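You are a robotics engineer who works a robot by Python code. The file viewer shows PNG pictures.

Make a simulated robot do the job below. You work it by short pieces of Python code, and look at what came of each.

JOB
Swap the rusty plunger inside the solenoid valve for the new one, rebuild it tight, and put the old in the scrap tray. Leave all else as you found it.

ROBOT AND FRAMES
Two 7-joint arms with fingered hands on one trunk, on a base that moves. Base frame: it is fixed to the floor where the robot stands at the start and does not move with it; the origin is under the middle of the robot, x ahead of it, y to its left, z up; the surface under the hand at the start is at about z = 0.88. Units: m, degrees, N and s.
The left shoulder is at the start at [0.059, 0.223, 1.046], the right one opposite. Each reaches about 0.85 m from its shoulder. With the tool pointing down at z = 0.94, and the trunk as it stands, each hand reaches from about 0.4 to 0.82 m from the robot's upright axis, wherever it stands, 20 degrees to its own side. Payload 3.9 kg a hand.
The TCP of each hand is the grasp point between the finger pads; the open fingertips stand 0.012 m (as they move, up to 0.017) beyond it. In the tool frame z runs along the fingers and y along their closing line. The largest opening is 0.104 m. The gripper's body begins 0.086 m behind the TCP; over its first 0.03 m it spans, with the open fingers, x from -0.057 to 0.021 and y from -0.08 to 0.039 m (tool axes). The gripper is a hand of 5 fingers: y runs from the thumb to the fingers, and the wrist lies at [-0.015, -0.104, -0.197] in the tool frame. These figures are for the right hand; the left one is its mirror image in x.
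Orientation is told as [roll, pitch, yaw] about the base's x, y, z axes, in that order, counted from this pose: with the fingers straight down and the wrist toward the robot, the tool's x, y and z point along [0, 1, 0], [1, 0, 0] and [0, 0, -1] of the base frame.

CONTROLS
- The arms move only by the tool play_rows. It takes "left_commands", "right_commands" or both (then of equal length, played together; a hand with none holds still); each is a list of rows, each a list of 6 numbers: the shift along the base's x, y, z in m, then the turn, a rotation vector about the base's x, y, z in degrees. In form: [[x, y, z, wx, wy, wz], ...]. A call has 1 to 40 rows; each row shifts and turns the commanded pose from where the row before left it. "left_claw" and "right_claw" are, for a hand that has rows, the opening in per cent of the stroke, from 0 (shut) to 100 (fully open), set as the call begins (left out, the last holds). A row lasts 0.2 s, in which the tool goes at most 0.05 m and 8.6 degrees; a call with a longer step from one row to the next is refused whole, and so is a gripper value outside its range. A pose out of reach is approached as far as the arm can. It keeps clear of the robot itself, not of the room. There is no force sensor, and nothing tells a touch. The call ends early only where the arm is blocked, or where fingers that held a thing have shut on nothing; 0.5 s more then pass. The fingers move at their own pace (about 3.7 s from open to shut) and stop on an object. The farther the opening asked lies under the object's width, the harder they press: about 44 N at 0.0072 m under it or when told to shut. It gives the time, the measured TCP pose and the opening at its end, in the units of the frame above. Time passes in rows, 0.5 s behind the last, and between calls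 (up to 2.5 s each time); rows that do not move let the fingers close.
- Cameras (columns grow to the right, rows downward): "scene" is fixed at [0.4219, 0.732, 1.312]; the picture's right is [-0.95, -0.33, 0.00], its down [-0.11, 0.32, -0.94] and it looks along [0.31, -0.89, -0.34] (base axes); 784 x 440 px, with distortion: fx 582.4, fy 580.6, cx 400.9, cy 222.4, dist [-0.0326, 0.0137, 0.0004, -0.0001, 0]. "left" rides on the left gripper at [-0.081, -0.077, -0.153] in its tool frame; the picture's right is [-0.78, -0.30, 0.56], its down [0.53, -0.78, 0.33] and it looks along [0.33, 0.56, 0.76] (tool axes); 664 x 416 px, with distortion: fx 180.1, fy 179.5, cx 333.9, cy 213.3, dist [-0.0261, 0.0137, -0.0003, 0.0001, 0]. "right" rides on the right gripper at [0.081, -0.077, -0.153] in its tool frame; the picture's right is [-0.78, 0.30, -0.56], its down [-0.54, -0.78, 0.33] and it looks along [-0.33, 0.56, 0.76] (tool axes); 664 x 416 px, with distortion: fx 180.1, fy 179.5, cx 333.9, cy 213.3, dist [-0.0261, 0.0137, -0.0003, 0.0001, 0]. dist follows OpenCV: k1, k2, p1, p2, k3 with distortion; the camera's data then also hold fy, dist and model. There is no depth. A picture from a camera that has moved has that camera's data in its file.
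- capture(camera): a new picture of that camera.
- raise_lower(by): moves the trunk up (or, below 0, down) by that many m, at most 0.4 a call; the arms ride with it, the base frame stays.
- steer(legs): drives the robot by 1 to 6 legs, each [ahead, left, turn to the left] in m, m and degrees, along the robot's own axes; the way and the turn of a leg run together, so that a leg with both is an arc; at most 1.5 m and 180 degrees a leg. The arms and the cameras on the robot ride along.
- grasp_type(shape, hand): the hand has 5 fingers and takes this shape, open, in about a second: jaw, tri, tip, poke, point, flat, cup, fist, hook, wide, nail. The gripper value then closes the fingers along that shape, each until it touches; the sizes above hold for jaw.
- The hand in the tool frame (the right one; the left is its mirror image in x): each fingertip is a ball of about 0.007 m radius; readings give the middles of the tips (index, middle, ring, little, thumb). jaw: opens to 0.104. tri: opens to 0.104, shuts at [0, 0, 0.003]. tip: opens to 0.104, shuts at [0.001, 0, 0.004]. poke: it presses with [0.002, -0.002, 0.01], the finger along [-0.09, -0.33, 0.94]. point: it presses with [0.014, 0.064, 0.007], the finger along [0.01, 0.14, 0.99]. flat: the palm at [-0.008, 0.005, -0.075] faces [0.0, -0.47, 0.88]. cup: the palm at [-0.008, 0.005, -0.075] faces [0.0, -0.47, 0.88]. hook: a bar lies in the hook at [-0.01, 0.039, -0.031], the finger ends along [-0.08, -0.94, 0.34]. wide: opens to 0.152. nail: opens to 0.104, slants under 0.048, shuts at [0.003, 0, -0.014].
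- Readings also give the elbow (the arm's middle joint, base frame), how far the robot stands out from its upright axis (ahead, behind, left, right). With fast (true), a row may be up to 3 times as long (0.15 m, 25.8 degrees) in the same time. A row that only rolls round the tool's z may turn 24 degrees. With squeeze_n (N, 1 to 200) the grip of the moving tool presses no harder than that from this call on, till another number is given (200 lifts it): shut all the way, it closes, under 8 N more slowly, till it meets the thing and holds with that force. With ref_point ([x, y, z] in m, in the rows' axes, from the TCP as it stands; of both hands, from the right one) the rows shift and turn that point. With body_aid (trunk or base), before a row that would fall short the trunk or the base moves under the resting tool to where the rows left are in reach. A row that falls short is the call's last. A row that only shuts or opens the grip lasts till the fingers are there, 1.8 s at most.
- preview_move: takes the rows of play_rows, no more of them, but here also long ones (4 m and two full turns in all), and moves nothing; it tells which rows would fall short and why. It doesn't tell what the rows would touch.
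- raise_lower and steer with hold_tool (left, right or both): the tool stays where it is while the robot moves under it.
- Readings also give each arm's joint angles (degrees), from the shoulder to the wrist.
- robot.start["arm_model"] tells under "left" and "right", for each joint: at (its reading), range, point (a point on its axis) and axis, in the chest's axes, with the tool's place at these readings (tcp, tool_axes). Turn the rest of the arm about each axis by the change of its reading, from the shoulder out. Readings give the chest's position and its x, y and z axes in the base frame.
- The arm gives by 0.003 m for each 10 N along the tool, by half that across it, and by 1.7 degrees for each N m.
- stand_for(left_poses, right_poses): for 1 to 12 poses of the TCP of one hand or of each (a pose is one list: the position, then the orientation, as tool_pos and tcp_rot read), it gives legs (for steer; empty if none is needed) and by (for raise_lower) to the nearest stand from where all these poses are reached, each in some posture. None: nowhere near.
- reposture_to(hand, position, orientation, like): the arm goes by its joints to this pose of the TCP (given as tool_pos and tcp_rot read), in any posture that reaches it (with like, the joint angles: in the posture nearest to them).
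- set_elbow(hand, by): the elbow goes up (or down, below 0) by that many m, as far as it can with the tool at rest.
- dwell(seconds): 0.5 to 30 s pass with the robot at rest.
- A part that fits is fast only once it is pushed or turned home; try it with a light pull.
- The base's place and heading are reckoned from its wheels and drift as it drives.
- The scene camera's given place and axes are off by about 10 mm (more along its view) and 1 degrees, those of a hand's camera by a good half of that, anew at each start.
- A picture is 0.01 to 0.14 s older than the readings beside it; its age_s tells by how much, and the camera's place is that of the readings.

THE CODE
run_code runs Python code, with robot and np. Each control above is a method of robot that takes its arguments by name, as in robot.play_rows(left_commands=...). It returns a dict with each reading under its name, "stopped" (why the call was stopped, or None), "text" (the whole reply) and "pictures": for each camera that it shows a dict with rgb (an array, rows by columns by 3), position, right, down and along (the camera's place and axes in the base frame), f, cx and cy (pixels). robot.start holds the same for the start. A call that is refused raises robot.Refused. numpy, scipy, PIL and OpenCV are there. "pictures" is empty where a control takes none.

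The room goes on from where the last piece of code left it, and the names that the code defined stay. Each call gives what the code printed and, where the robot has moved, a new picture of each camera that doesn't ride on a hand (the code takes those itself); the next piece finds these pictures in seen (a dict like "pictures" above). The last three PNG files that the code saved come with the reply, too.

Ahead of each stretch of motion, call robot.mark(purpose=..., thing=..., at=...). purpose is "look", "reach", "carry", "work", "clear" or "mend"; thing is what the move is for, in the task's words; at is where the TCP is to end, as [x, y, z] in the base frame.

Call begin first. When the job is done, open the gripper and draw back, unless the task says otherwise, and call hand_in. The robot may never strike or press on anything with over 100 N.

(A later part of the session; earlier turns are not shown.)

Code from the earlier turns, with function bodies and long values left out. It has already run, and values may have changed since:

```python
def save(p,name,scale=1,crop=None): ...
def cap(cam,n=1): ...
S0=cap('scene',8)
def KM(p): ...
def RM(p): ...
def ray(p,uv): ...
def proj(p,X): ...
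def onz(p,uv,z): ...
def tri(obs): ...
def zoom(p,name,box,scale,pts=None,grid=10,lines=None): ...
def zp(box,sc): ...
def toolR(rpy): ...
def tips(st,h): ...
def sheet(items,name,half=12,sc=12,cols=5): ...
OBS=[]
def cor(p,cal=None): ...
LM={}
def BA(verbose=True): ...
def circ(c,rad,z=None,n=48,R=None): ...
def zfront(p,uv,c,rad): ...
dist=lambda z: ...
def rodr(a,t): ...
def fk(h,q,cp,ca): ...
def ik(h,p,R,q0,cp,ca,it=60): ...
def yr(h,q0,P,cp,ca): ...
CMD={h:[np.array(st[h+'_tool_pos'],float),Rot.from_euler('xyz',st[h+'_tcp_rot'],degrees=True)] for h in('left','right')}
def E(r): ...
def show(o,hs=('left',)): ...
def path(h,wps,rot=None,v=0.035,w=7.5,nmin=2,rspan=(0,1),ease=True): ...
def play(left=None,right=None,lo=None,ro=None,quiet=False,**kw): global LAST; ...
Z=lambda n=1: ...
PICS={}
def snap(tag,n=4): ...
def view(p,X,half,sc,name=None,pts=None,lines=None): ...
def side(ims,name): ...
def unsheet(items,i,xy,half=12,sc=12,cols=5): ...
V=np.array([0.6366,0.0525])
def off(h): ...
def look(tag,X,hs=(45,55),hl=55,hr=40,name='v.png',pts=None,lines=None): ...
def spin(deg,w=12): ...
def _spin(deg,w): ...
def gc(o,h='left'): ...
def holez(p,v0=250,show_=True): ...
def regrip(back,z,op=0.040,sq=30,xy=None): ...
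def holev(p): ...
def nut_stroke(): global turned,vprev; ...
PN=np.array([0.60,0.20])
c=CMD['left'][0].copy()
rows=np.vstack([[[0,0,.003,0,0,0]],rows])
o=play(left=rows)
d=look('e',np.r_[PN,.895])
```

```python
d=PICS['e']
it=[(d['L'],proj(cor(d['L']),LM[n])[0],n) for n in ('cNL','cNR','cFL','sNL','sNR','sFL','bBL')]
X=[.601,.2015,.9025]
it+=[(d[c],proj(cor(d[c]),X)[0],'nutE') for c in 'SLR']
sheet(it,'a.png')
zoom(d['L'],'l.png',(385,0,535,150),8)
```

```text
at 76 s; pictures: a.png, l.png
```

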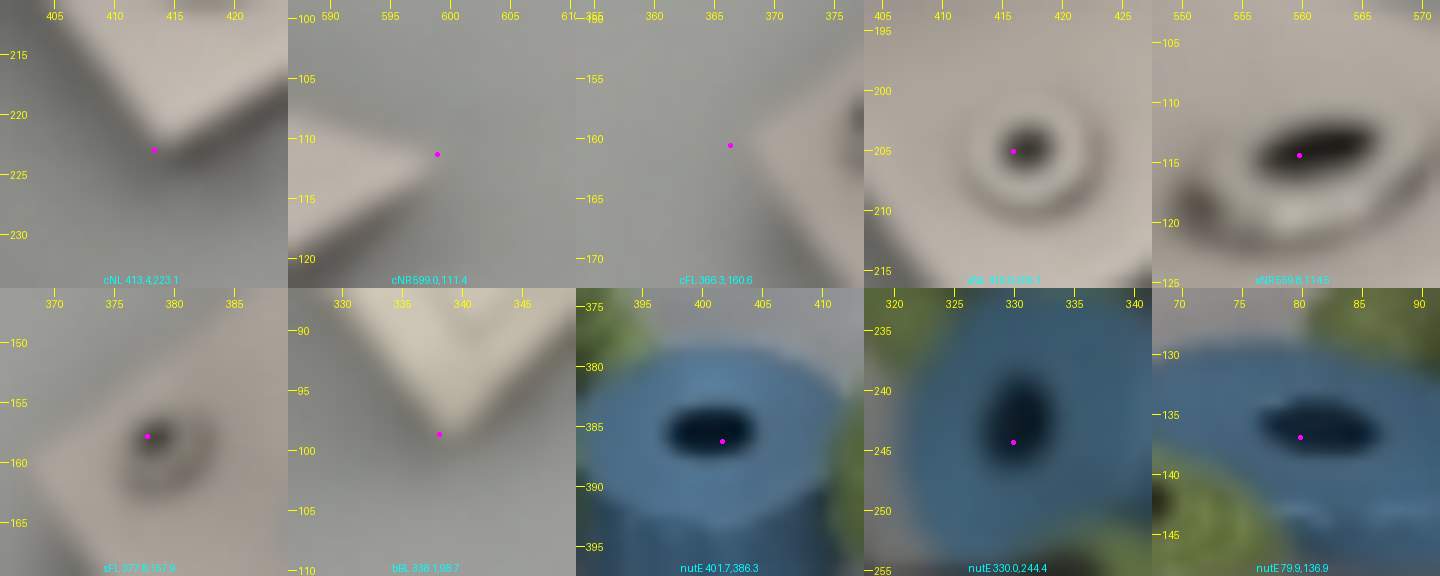

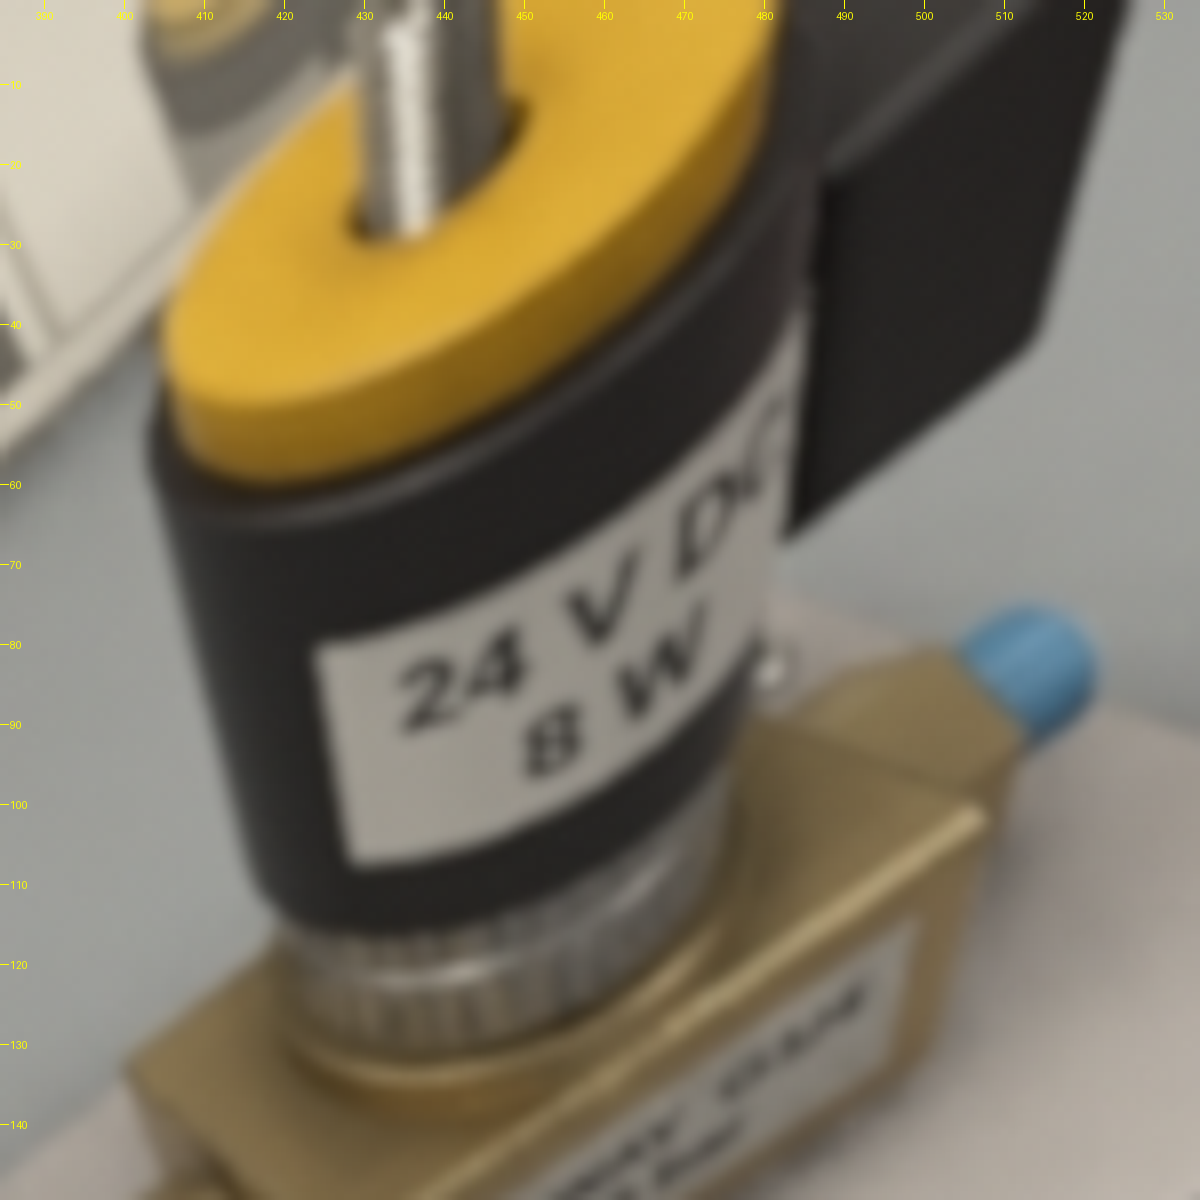

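```python
xy=[(163,152),(447,158),(747,140),(1027,148),(1315,152),(155,436),(450,440),(711,432),(1019,420),(1320,427)]
for i in range(10): OBS.append((it[i][0],it[i][2],unsheet(it,i,xy[i]),.8 if i<7 else .5))
OBS.append((PICS['b']['L'],'nut',(331.6,242.7),.7))
BA()
A=LM['nut'][:2]
cs=[(.017,.9935),(.017,.9875),(.0045,.9935),(.0035,.9935),(.0035,1.004),(.019,.987),(.019,.948),(.018,.932)]
side([zoom(d['L'],None,(385,0,505,150),7,lines=[proj(cor(d['L']),circ(A,a,b)) for a,b in cs]),zoom(d['S'],None,(390,240,430,310),15,lines=[proj(cor(d['S']),circ(A,a,b)) for a,b in cs])],'a.png')
print(zfront(cor(S0),zp((355,235),8)(657,1047),LM['cNL'],0),zfront(cor(S0),zp((355,235),8)(62,968),LM['cFL'],0))
```

```text
S [ 8.2  6.1 -0.4] [ 0.11  0.06 -1.36] [1.1 1.1 1.8]
L [-0.8  1.7 -6.3] [ 0.14 -0.55  1.09] [0.4 0.5 0.5]
R [ 2.6 -0.6 -8.9] [-0.73 -0.2  -0.63] [0.7 0.9 0.9]
bBL [0.8461 0.1101 0.8849] [1.2 0.8 1.1]
bBR [ 0.8623 -0.3106  0.8853] [2.4 3.2 2.5]
bTL [0.9962 0.1157 1.1458] [2.1 1.5 1. ]
bTR [ 1.0107 -0.3025  1.1461] [2.5 2.3 1.2]
cFL [0.682  0.1244 0.8896] [0.6 0.5 0.8]
cFR [ 0.6905 -0.0135  0.8898] [0.9 1.  0.9]
cNL [0.583  0.1182 0.8896] [0.4 0.4 0.8]
cNR [ 0.5919 -0.0205  0.8896] [0.5 0.6 0.8]
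edge [ 0.4886 -0.4547  0.8812] [1.2 3.  1.8]
edge2 [ 0.4893 -0.4753  0.88  ] [1.3 3.9 2.5]
foot [1.0369 0.1188 0.8842] [2.5 2.  1.8]
gFL [ 0.7323 -0.1174  0.8833] [1.1 1.2 1.5]
gNL [ 0.6822 -0.1209  0.8818] [1.3 1.3 2. ]
gNR [ 0.6851 -0.1693  0.8855] [1.5 1.9 2.6]
nut [0.6367 0.0521 1.0074] [0.5 0.5 0.8]
nutE [0.6028 0.2005 0.9024] [0.5 0.5 0.8]
pl [ 0.708  -0.1434  0.9326] [1.1 1.3 1.4]
sFL [0.6714 0.1119 0.8933] [0.7 0.6 1.1]
sNL [0.5955 0.1076 0.8937] [0.5 0.4 1. ]
sNR [ 0.6023 -0.0077  0.8937] [0.5 0.6 1. ]
res L [0.6013     0.25939547 1.15241013] [-0.6  1.1]
res L [0.6031     0.29350066 1.15535061] [-0.5  1. ]
res R [0.63059256 0.08257248 1.03630035] [-2.4 -1.4]
rms 0.5828933622710494
0.8805030969801629 0.8807545760991162
at 76 s; pictures: a.png
```

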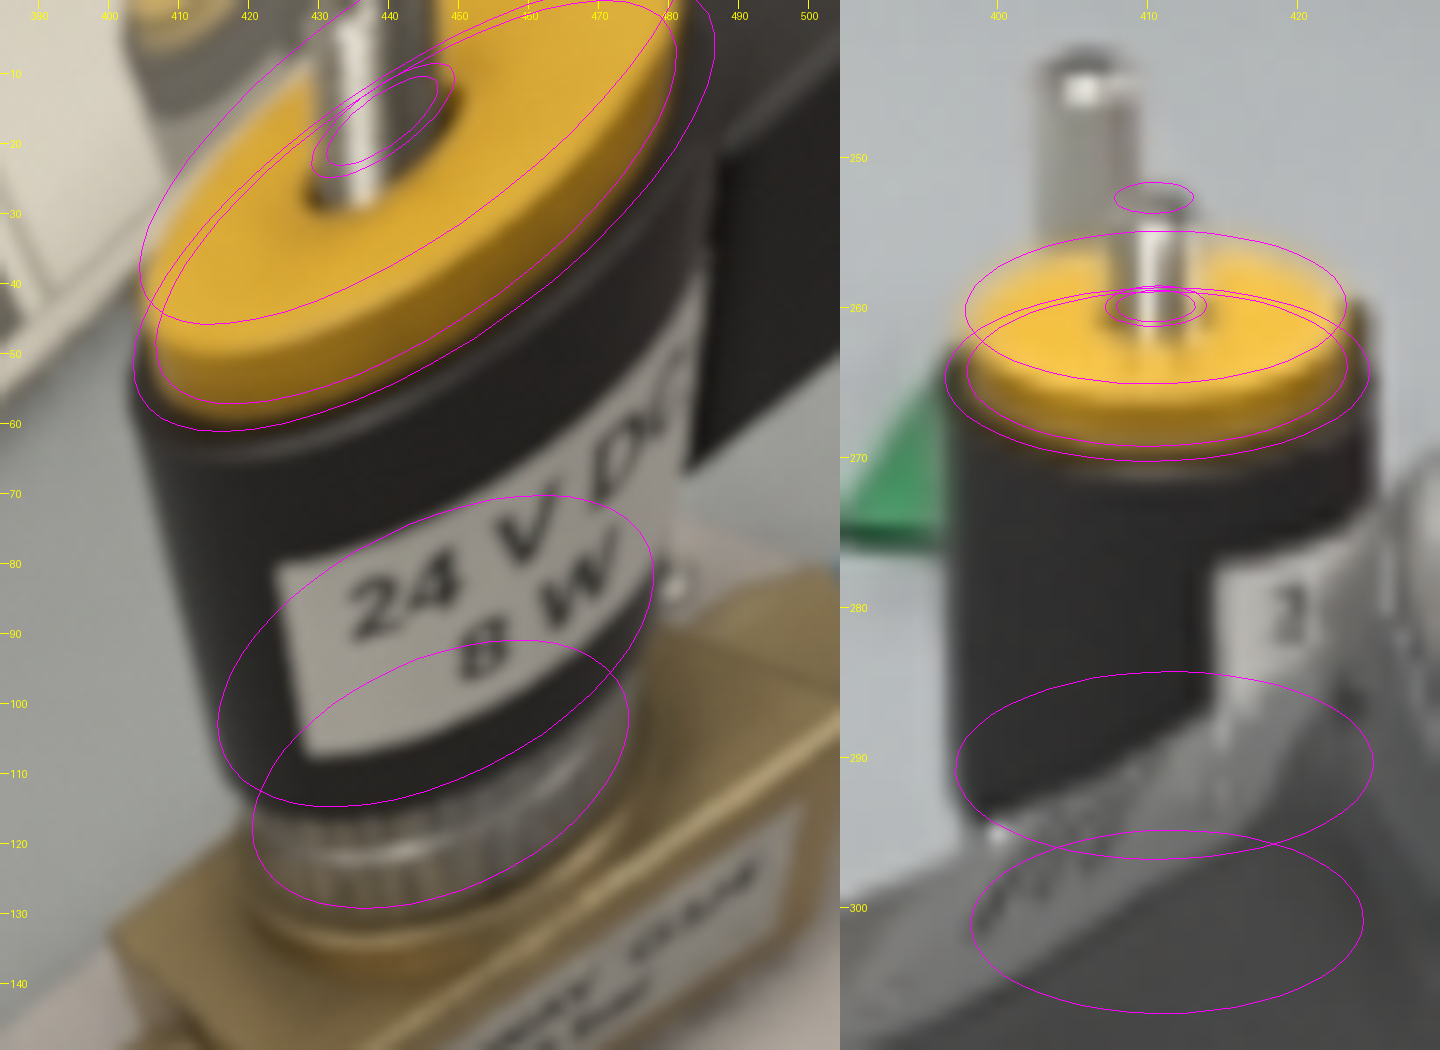

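```python
ZT=.8815; V=np.array([0.6366,0.0522])
o=play(left=path('left',[np.r_[PN,.8955]],v=.004)); gc(o)
d=look('f',np.r_[PN,.89],name='f.png')
robot.mark(purpose='clear',thing='blue nut of the solenoid valve',at=[PN[0],PN[1],.93])
o=play(left=Z(1),lo=.036,quiet=True)
robot.mark(purpose='reach',thing='coil of the solenoid valve',at=[V[0],V[1],.976])
o=play(left=path('left',[np.r_[PN,.96],[.612,.15,1.04],np.r_[V,1.04],np.r_[V,1.012]],v=.03),lo=.056)
d=look('g',np.r_[V,.99])
side([view(d[c],np.r_[PN,.89],25,10) for c in 'SR'],'a.png')
```

```text
t 76.5 stopped None chest [0.0224, -0.0002, 1.0537] base [0.0015, 0.0002, -0.0]
left [0.5988, 0.2, 0.8956] [-0.1, 0.0, 0.1] open 0.0203 cmd [0.6    0.2    0.8955] [ 0.  0. -0.] 
 tips [[-0.0077, 0.0158, 0.0038], [0.0104, 0.0183, 0.0045], [0.0243, -0.0047, -0.0659], [0.0367, -0.0051, -0.0696], [0.0007, -0.0173, 0.0033]] 
 q [111.4, 46.2, -97.2, 100.2, 66.7, -68.8, 59.7]
left joints allow a turn about the tool's z of [130.0, -140.0]
grasp centre tool [3.6 1. ] r 18.6 base [0.5998 0.2036 0.8917]
t 80.9 stopped None chest [0.0227, -0.0013, 1.0527] base [0.0015, 0.0002, -0.0]
left [0.6345, 0.0516, 1.0129] [0.0, 0.0, 0.1] open 0.0539 cmd [0.6366 0.0522 1.012 ] [ 0.  0. -0.] 
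 tips [[-0.0091, 0.0345, 0.0044], [0.0083, 0.0356, 0.0039], [0.0246, -0.0069, -0.0548], [0.0358, -0.0086, -0.0617], [-0.0003, -0.0363, 0.0036]] 
 q [121.2, 19.0, -92.7, 76.5, 77.0, -79.0, 59.2]
left joints allow a turn about the tool's z of [90.0, -80.0]
at 81 s; pictures: scene, f.png, v.png, a.png
```

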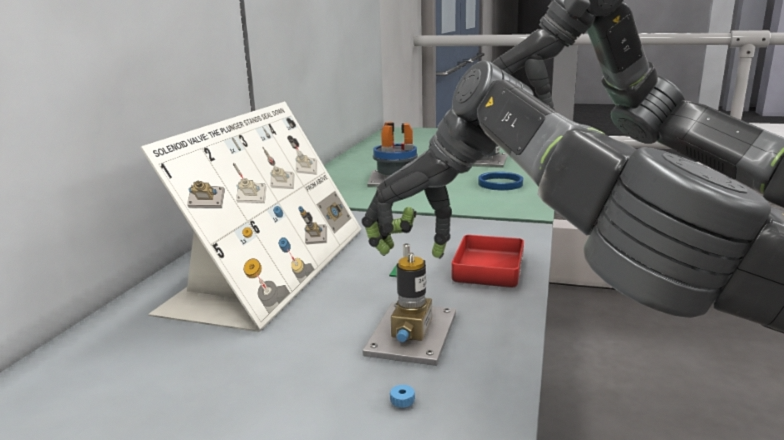

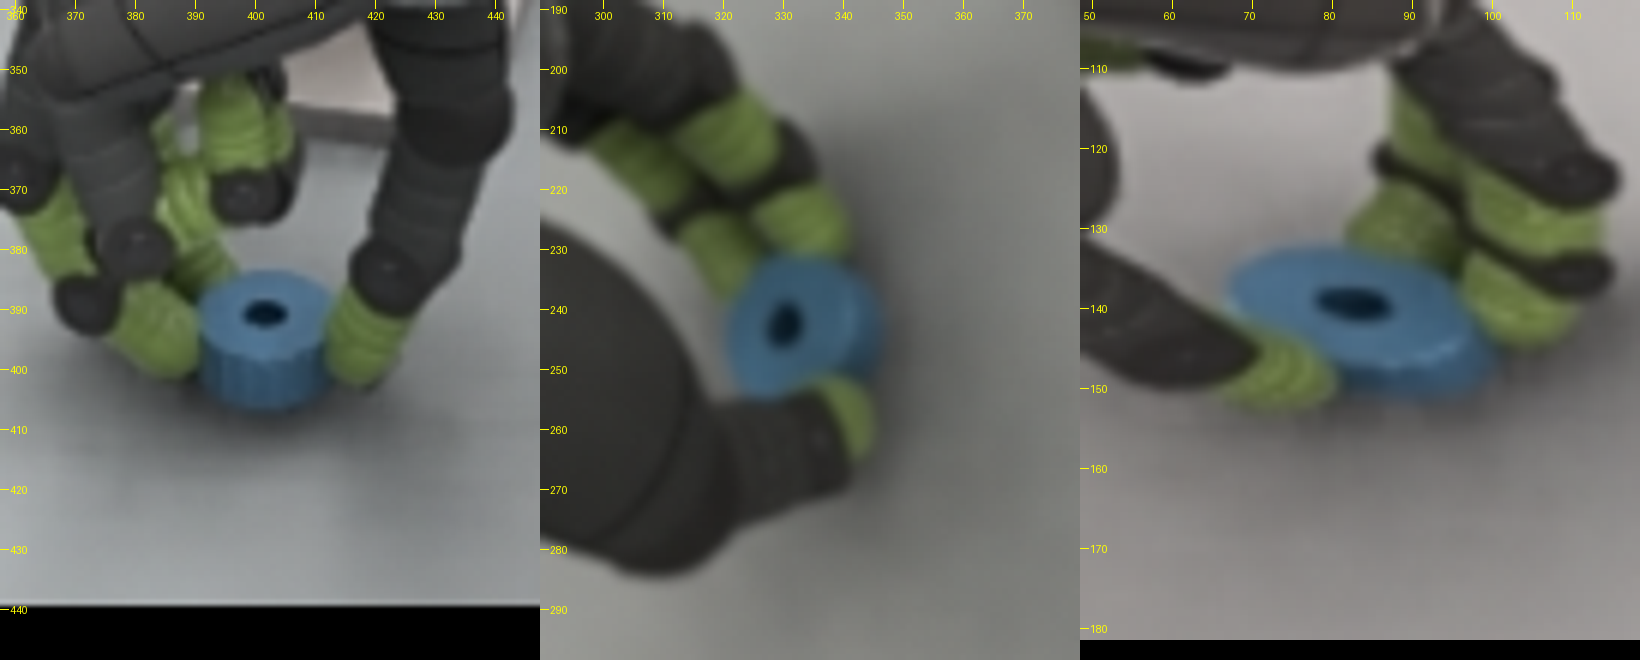

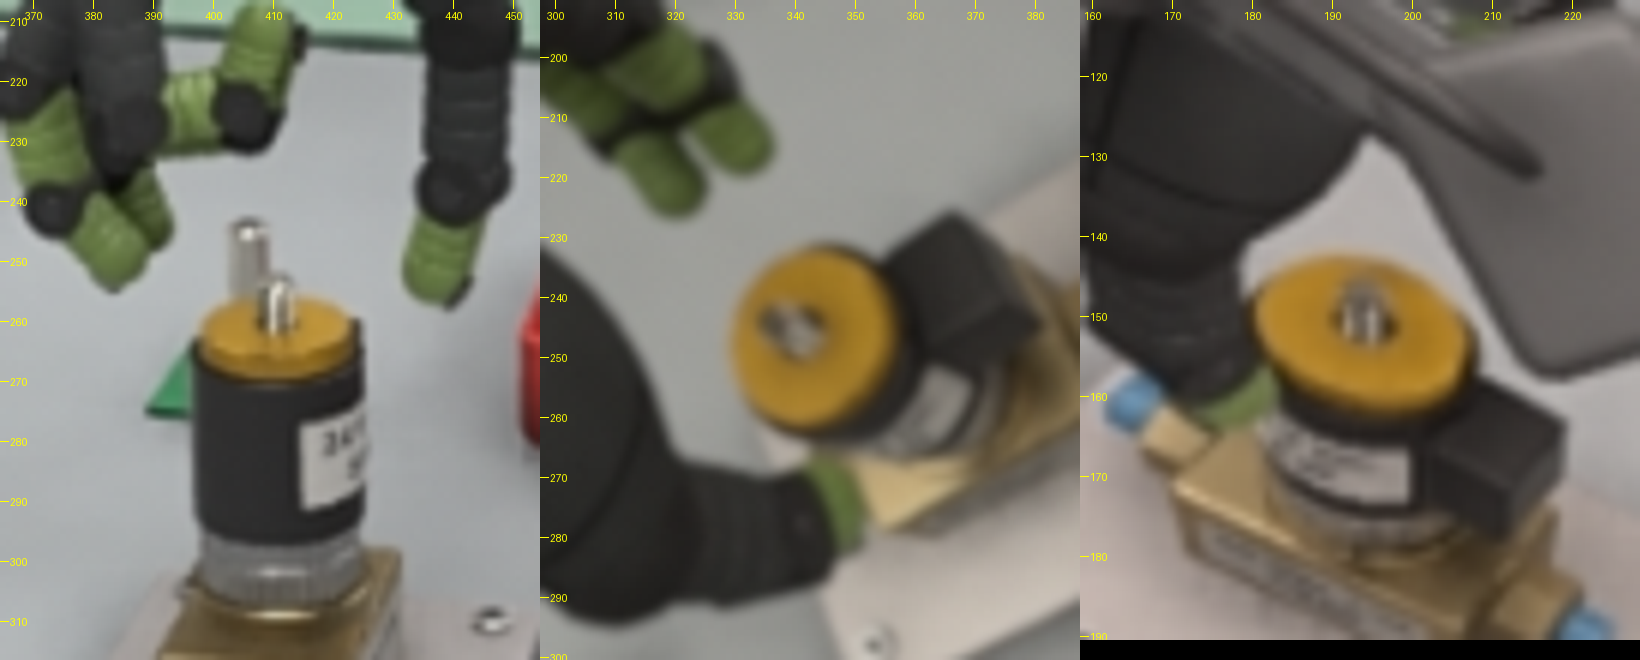

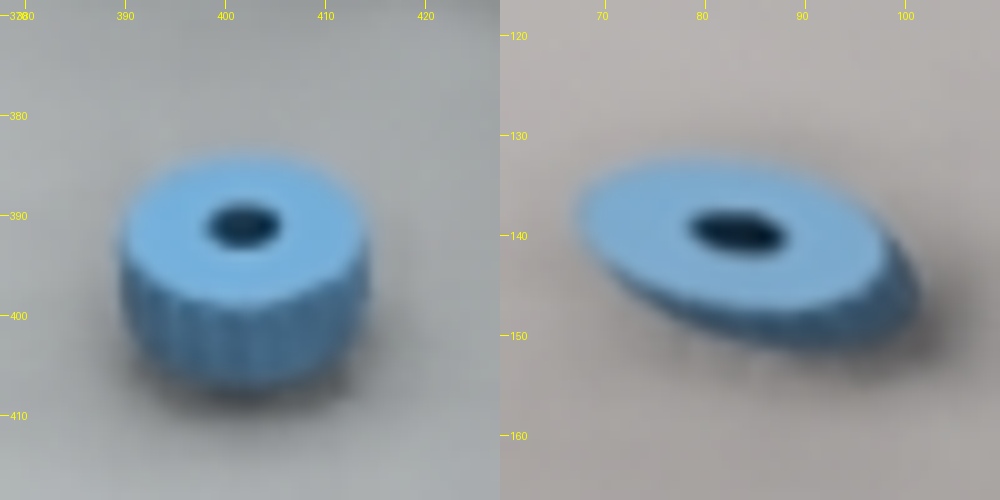

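```python
o=play(left=path('left',[np.r_[V+[-.0003,.0003],.977]],v=.014),quiet=True); print(o['left_tool_pos'])
o=play(left=Z(1),lo=0,squeeze_n=15); gc(o)
d=look('h',np.r_[V,.98],name='h.png')
PC=np.array([.69,.205])
robot.mark(purpose='carry',thing='coil and washer of the solenoid valve',at=[PC[0],PC[1],.912])
o=play(left=path('left',[CMD['left'][0]+[0,0,.02]],v=.005)); gc(o)
d=look('i',np.r_[V,.99])
```

```text
[0.6359, 0.0495, 0.9768]
t 84.0 stopped None chest [0.0227, 0.0, 1.0525] base [0.0015, 0.0002, -0.0]
left [0.6358, 0.0494, 0.9769] [0.0, 0.0, 0.1] open 0.0326 cmd [0.6363 0.0525 0.977 ] [ 0.  0. -0.] 
 tips [[-0.0088, 0.0229, 0.0038], [0.0093, 0.0246, 0.0044], [0.0253, -0.0072, -0.0599], [0.0352, -0.0079, -0.0675], [-0.0001, -0.0247, 0.003]] 
 q [118.6, 19.8, -94.9, 79.4, 74.5, -76.2, 62.4]
left joints allow a turn about the tool's z of [100.0, -80.0]
grasp centre tool [2.4 0.4] r 25.2 base [0.6362 0.0518 0.9732]
t 86.3 stopped None chest [0.023, -0.0002, 1.0525] base [0.0015, 0.0002, -0.0]
left [0.6347, 0.0508, 0.9955] [0.0, -0.1, 0.1] open 0.0319 cmd [0.6363 0.0525 0.997 ] [ 0.  0. -0.] 
 tips [[-0.0088, 0.0229, 0.0038], [0.0088, 0.0245, 0.0042], [0.025, -0.0043, -0.0666], [0.037, -0.0055, -0.0698], [-0.0001, -0.0247, 0.003]] 
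 q [119.9, 19.5, -93.6, 78.0, 75.8, -77.7, 60.6]
left joints allow a turn about the tool's z of [100.0, -80.0]
grasp centre tool [2.1 0.3] r 25.1 base [0.635  0.0529 0.9918]
at 86 s; pictures: scene, h.png, v.png
```

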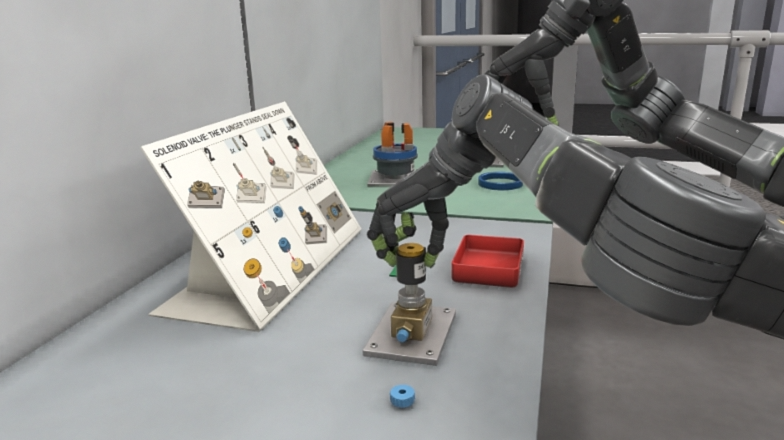

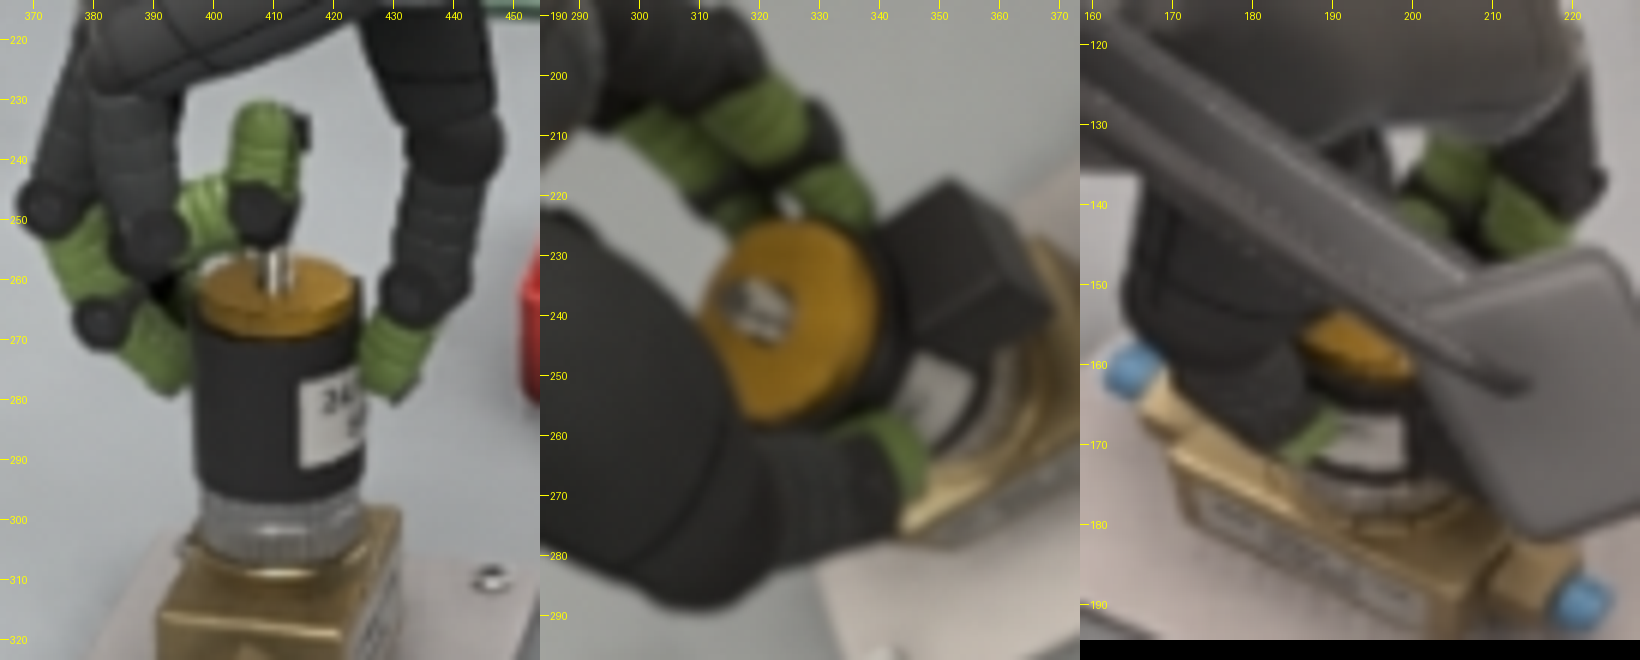

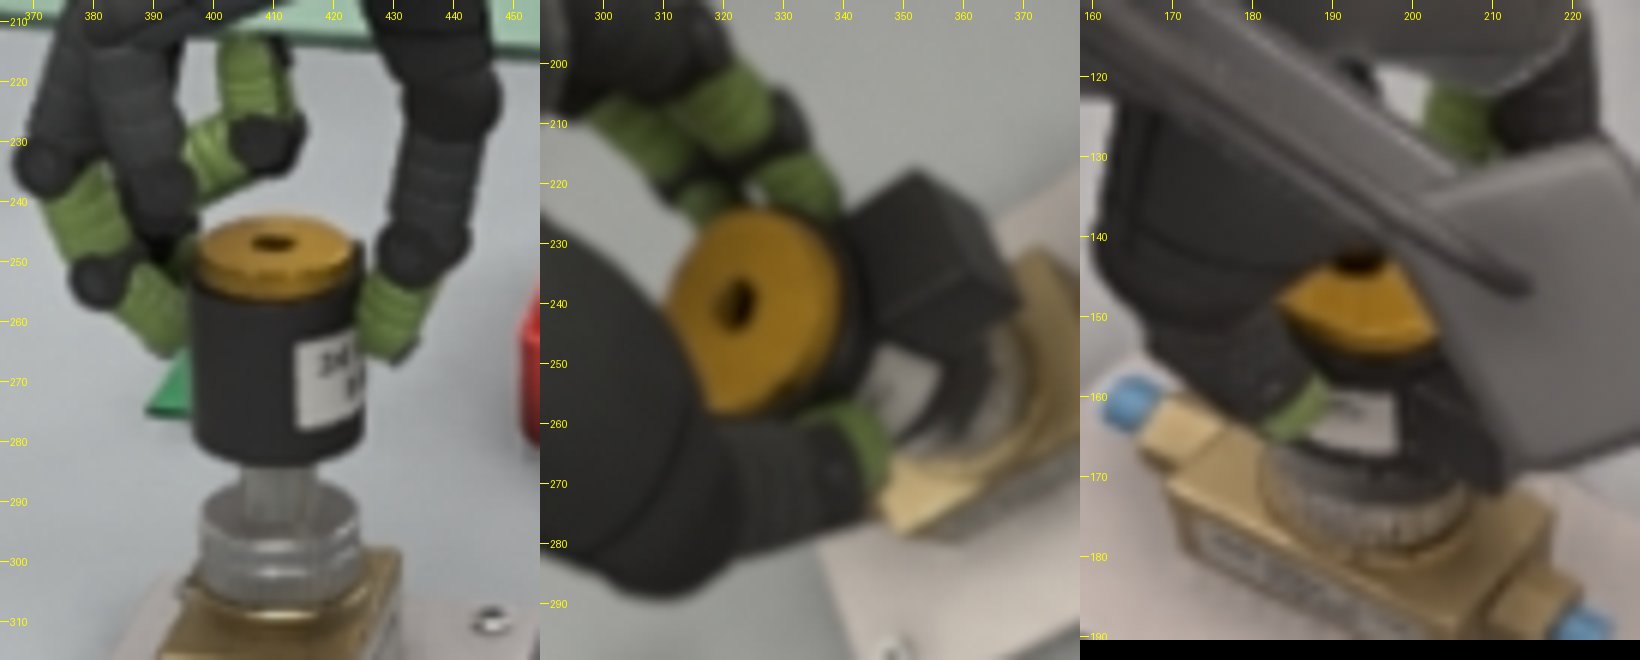

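```python
PL=LM['pl'].copy()
for yaw in (0,-20,-35,-50):
    o=robot.preview_move(left_commands=[list(np.r_[PL[:2],.98]-CMD['left'][0])+[0,0,yaw],[0,0,-.055,0,0,0]]); print(yaw,o['text'][:260])
PC=np.array([.70,.215])
c=CMD['left'][0].copy()
rows=path('left',[np.r_[c[:2],1.066],[.69,.19,1.03],np.r_[PC,.96],np.r_[PC,.916]],v=.018)
o=play(left=rows); gc(o)
d=look('j',np.r_[PC,.905])
side([view(d['S'],np.r_[V,.965],(30,45),10),view(d['R'],np.r_[V,.965],(30,45),10)],'a.png'); save(d['L'],'l.png',2)
```

```text
0 left hand would fall short: row 1, 2 (row 1: joint 2 at its end (1 is at the shoulder); short by 0.04 m and 0.0 degrees; no clear posture reaches the last pose from here; it does with the base 0.1 m ahead and 0.0 to the left; it does with the tool turned by [0
-20 left hand would fall short: row 1, 2 (row 1: the arm is stretched; short by 0.029 m and 3.0 degrees; no clear posture reaches the last pose from here; it does with the base 0.1 m ahead and 0.0 to the left; it does with the tool turned by [-10.0, -28.0, 0.0] de
-35 left hand would fall short: row 1, 2 (row 1: the arm is stretched; short by 0.031 m and 5.0 degrees; no clear posture reaches the last pose from here; it does with the base 0.1 m ahead and 0.0 to the left; it does with the tool turned by [5.0, -30.0, 0.0] degr
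-50 left hand would fall short: row 1, 2 (row 1: the arm is stretched; short by 0.039 m and 9.0 degrees; no clear posture reaches the last pose from here; it does with the base 0.1 m ahead and 0.0 to the left; it does with the tool turned by [-3.0, -30.0, 0.0] deg
t 91.7 stopped None chest [0.0232, 0.0013, 1.0526] base [0.0015, 0.0002, -0.0]
left [0.6983, 0.2152, 0.9156] [-0.1, 0.0, 0.1] open 0.0316 cmd [0.7   0.215 0.916] [ 0.  0. -0.] 
 tips [[-0.0083, 0.0222, 0.0038], [0.0085, 0.0233, 0.0039], [0.025, -0.0043, -0.0666], [0.037, -0.0055, -0.0698], [-0.0001, -0.0247, 0.003]] 
 q [109.7, 34.7, -94.4, 71.3, 73.7, -64.3, 41.4]
left joints allow a turn about the tool's z of [70.0, -80.0]
grasp centre tool [ 1.6 -0.2] r 24.5 base [0.6981 0.2168 0.912 ]
at 92 s; pictures: scene, v.png, a.png, l.png
```

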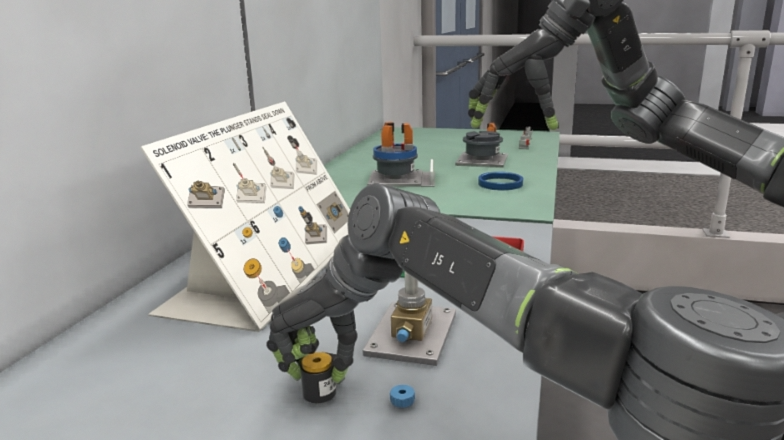

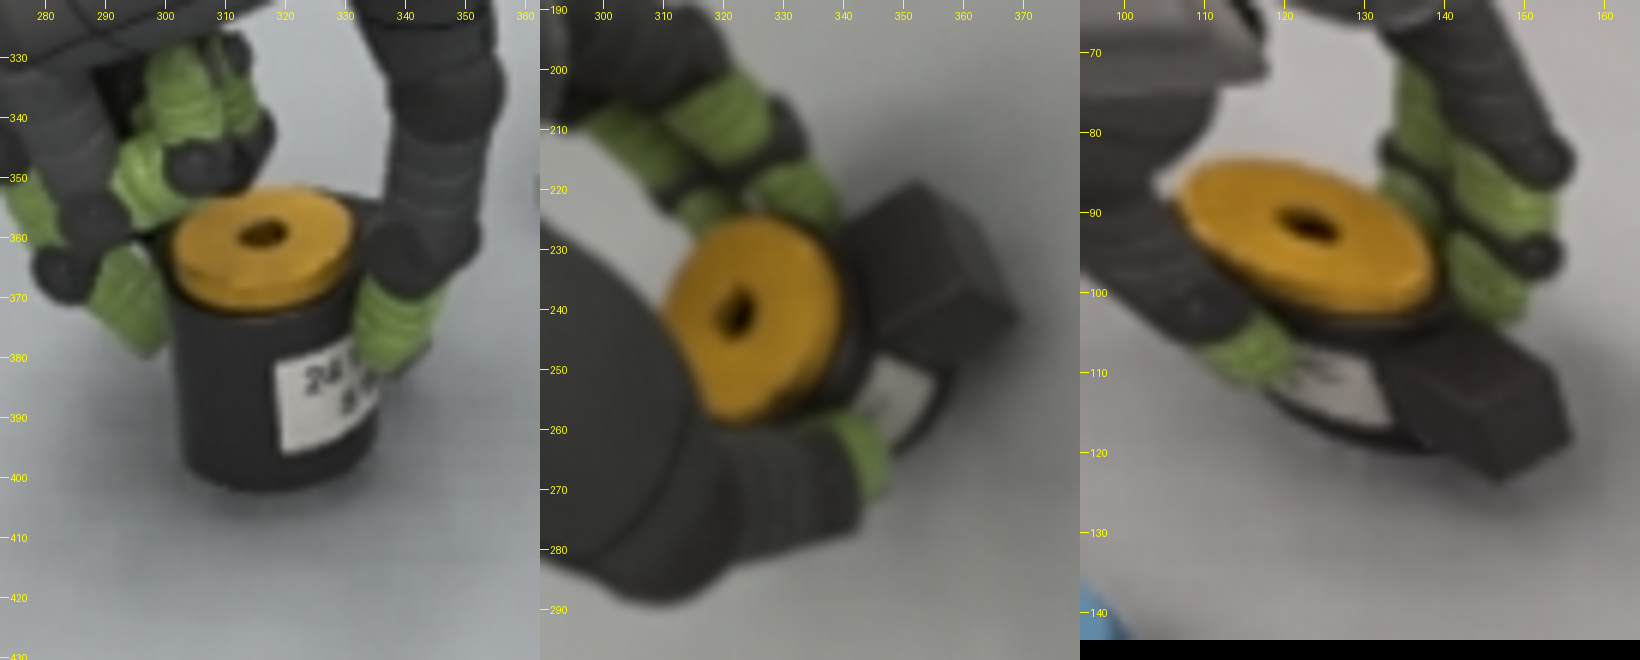

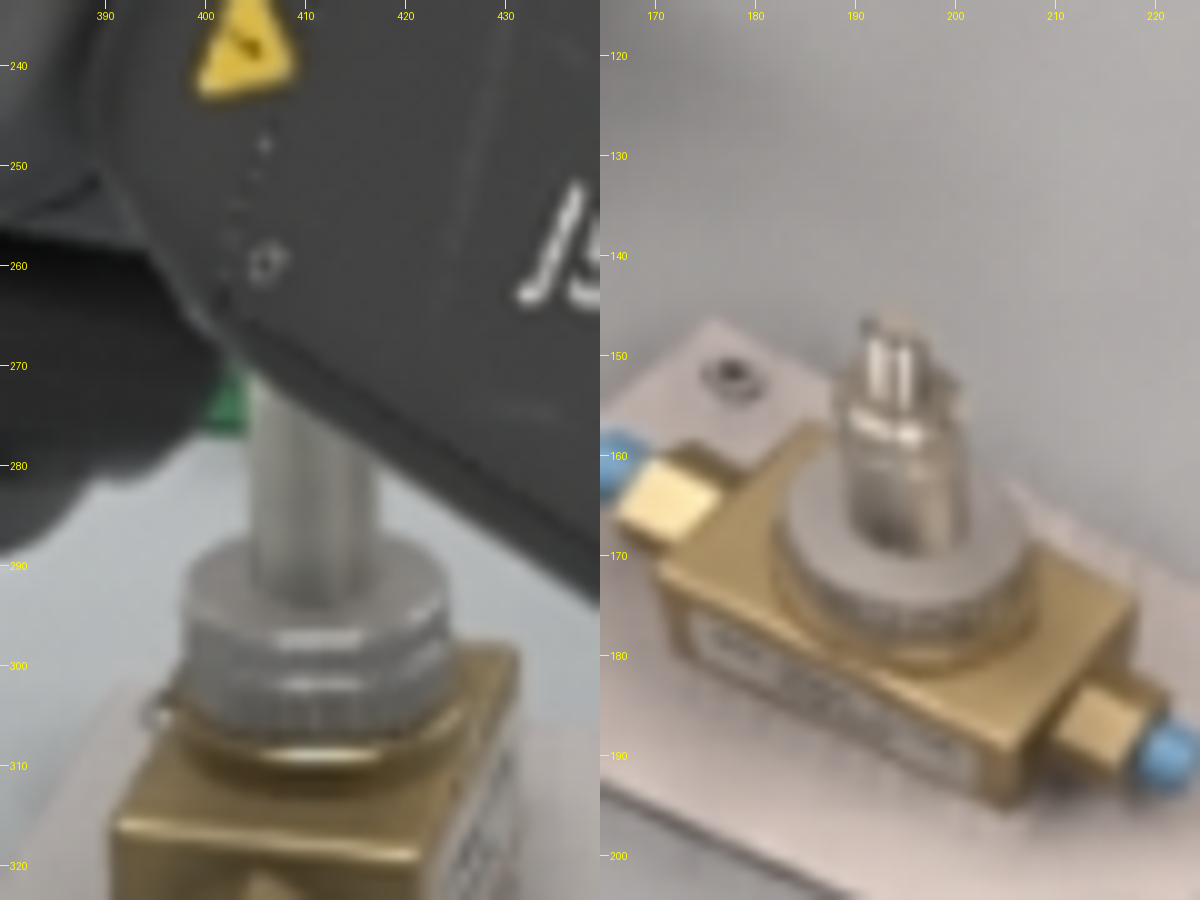

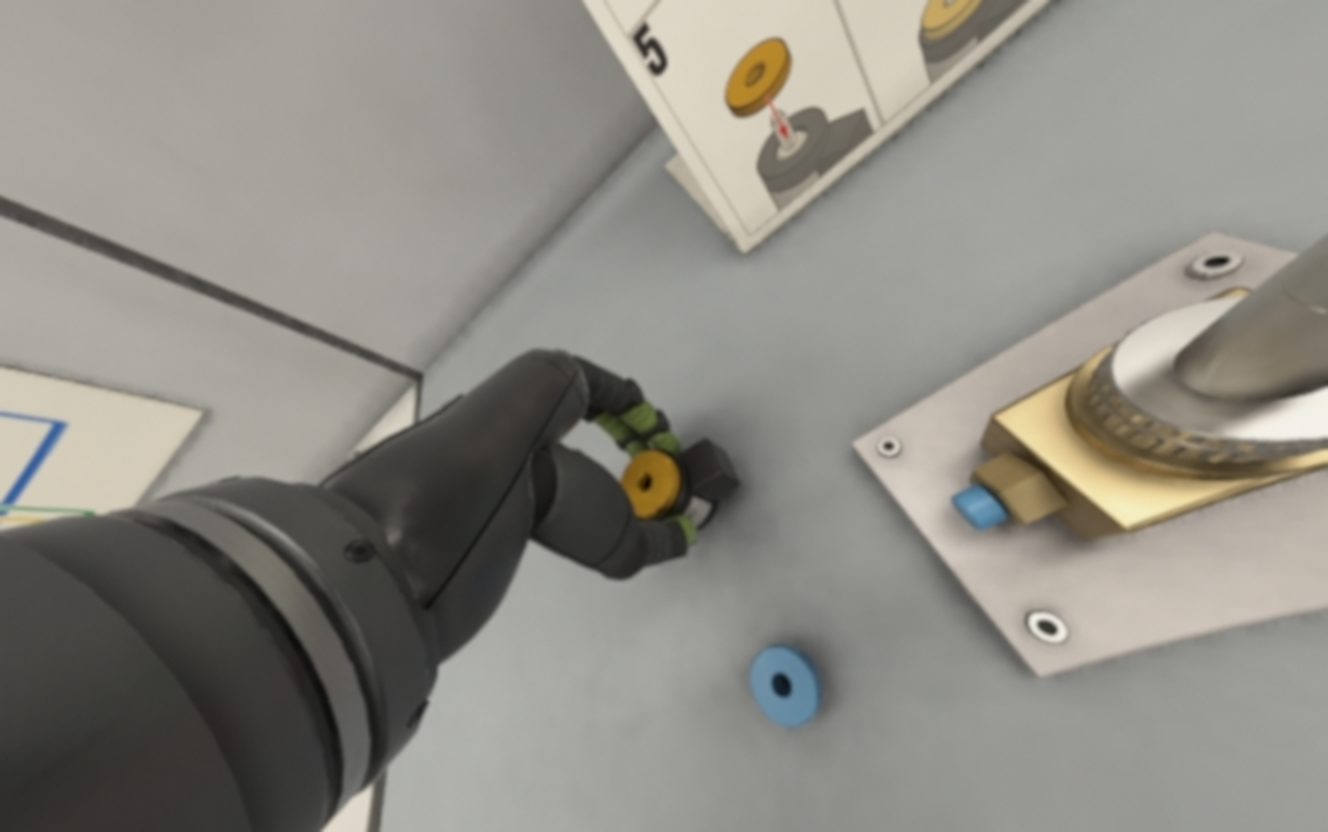

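```python
o=play(left=path('left',[np.r_[PC,.9105]],v=.003)); gc(o)
d=look('k',np.r_[PC,.90],name='k.png')
robot.mark(purpose='clear',thing='coil and washer of the solenoid valve',at=[PC[0],PC[1],.97])
o=play(left=Z(1),lo=.05,quiet=True)
robot.mark(purpose='reach',thing='plunger tube of the solenoid valve',at=[V[0],V[1],.9425])
o=play(left=path('left',[np.r_[PC,.98],[.675,.15,1.04],np.r_[V,1.04],np.r_[V,.97]],-80,v=.03,rspan=(.15,.9)))
d=look('l',np.r_[V,.965])
side([view(d[c],np.r_[PC,.90],35,8) for c in 'SLR'],'a.png')
```

```text
t 92.3 stopped None chest [0.0231, 0.0013, 1.0526] base [0.0015, 0.0002, -0.0]
left [0.6981, 0.2142, 0.9116] [-0.1, -0.1, 0.1] open 0.0314 cmd [0.7    0.215  0.9105] [ 0.  0. -0.] 
 tips [[-0.0083, 0.0222, 0.0038], [0.0085, 0.0233, 0.0039], [0.025, -0.0043, -0.0666], [0.037, -0.0055, -0.0698], [-0.0001, -0.0247, 0.003]] 
 q [109.3, 34.7, -94.5, 71.6, 73.3, -64.0, 41.8]
left joints allow a turn about the tool's z of [70.0, -80.0]
grasp centre tool [ 1.6 -0.2] r 24.5 base [0.6979 0.2158 0.908 ]
t 97.7 stopped None chest [0.0235, 0.0009, 1.0518] base [0.0015, 0.0002, -0.0]
left [0.6374, 0.0509, 0.968] [0.1, 0.1, -79.8] open 0.0497 cmd [0.6366 0.0522 0.97  ] [  0.   0. -80.] 
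 tips [[-0.0084, 0.0324, 0.0044], [0.0085, 0.0323, 0.0042], [0.0255, -0.007, -0.0561], [0.0362, -0.0089, -0.0616], [0.0007, -0.0338, 0.0024]] 
 q [106.1, 17.2, -74.9, 51.1, 109.7, -80.1, -44.5]
left joints allow a turn about the tool's z of [20.0, -160.0]
at 98 s; pictures: scene, k.png, v.png, a.png
```

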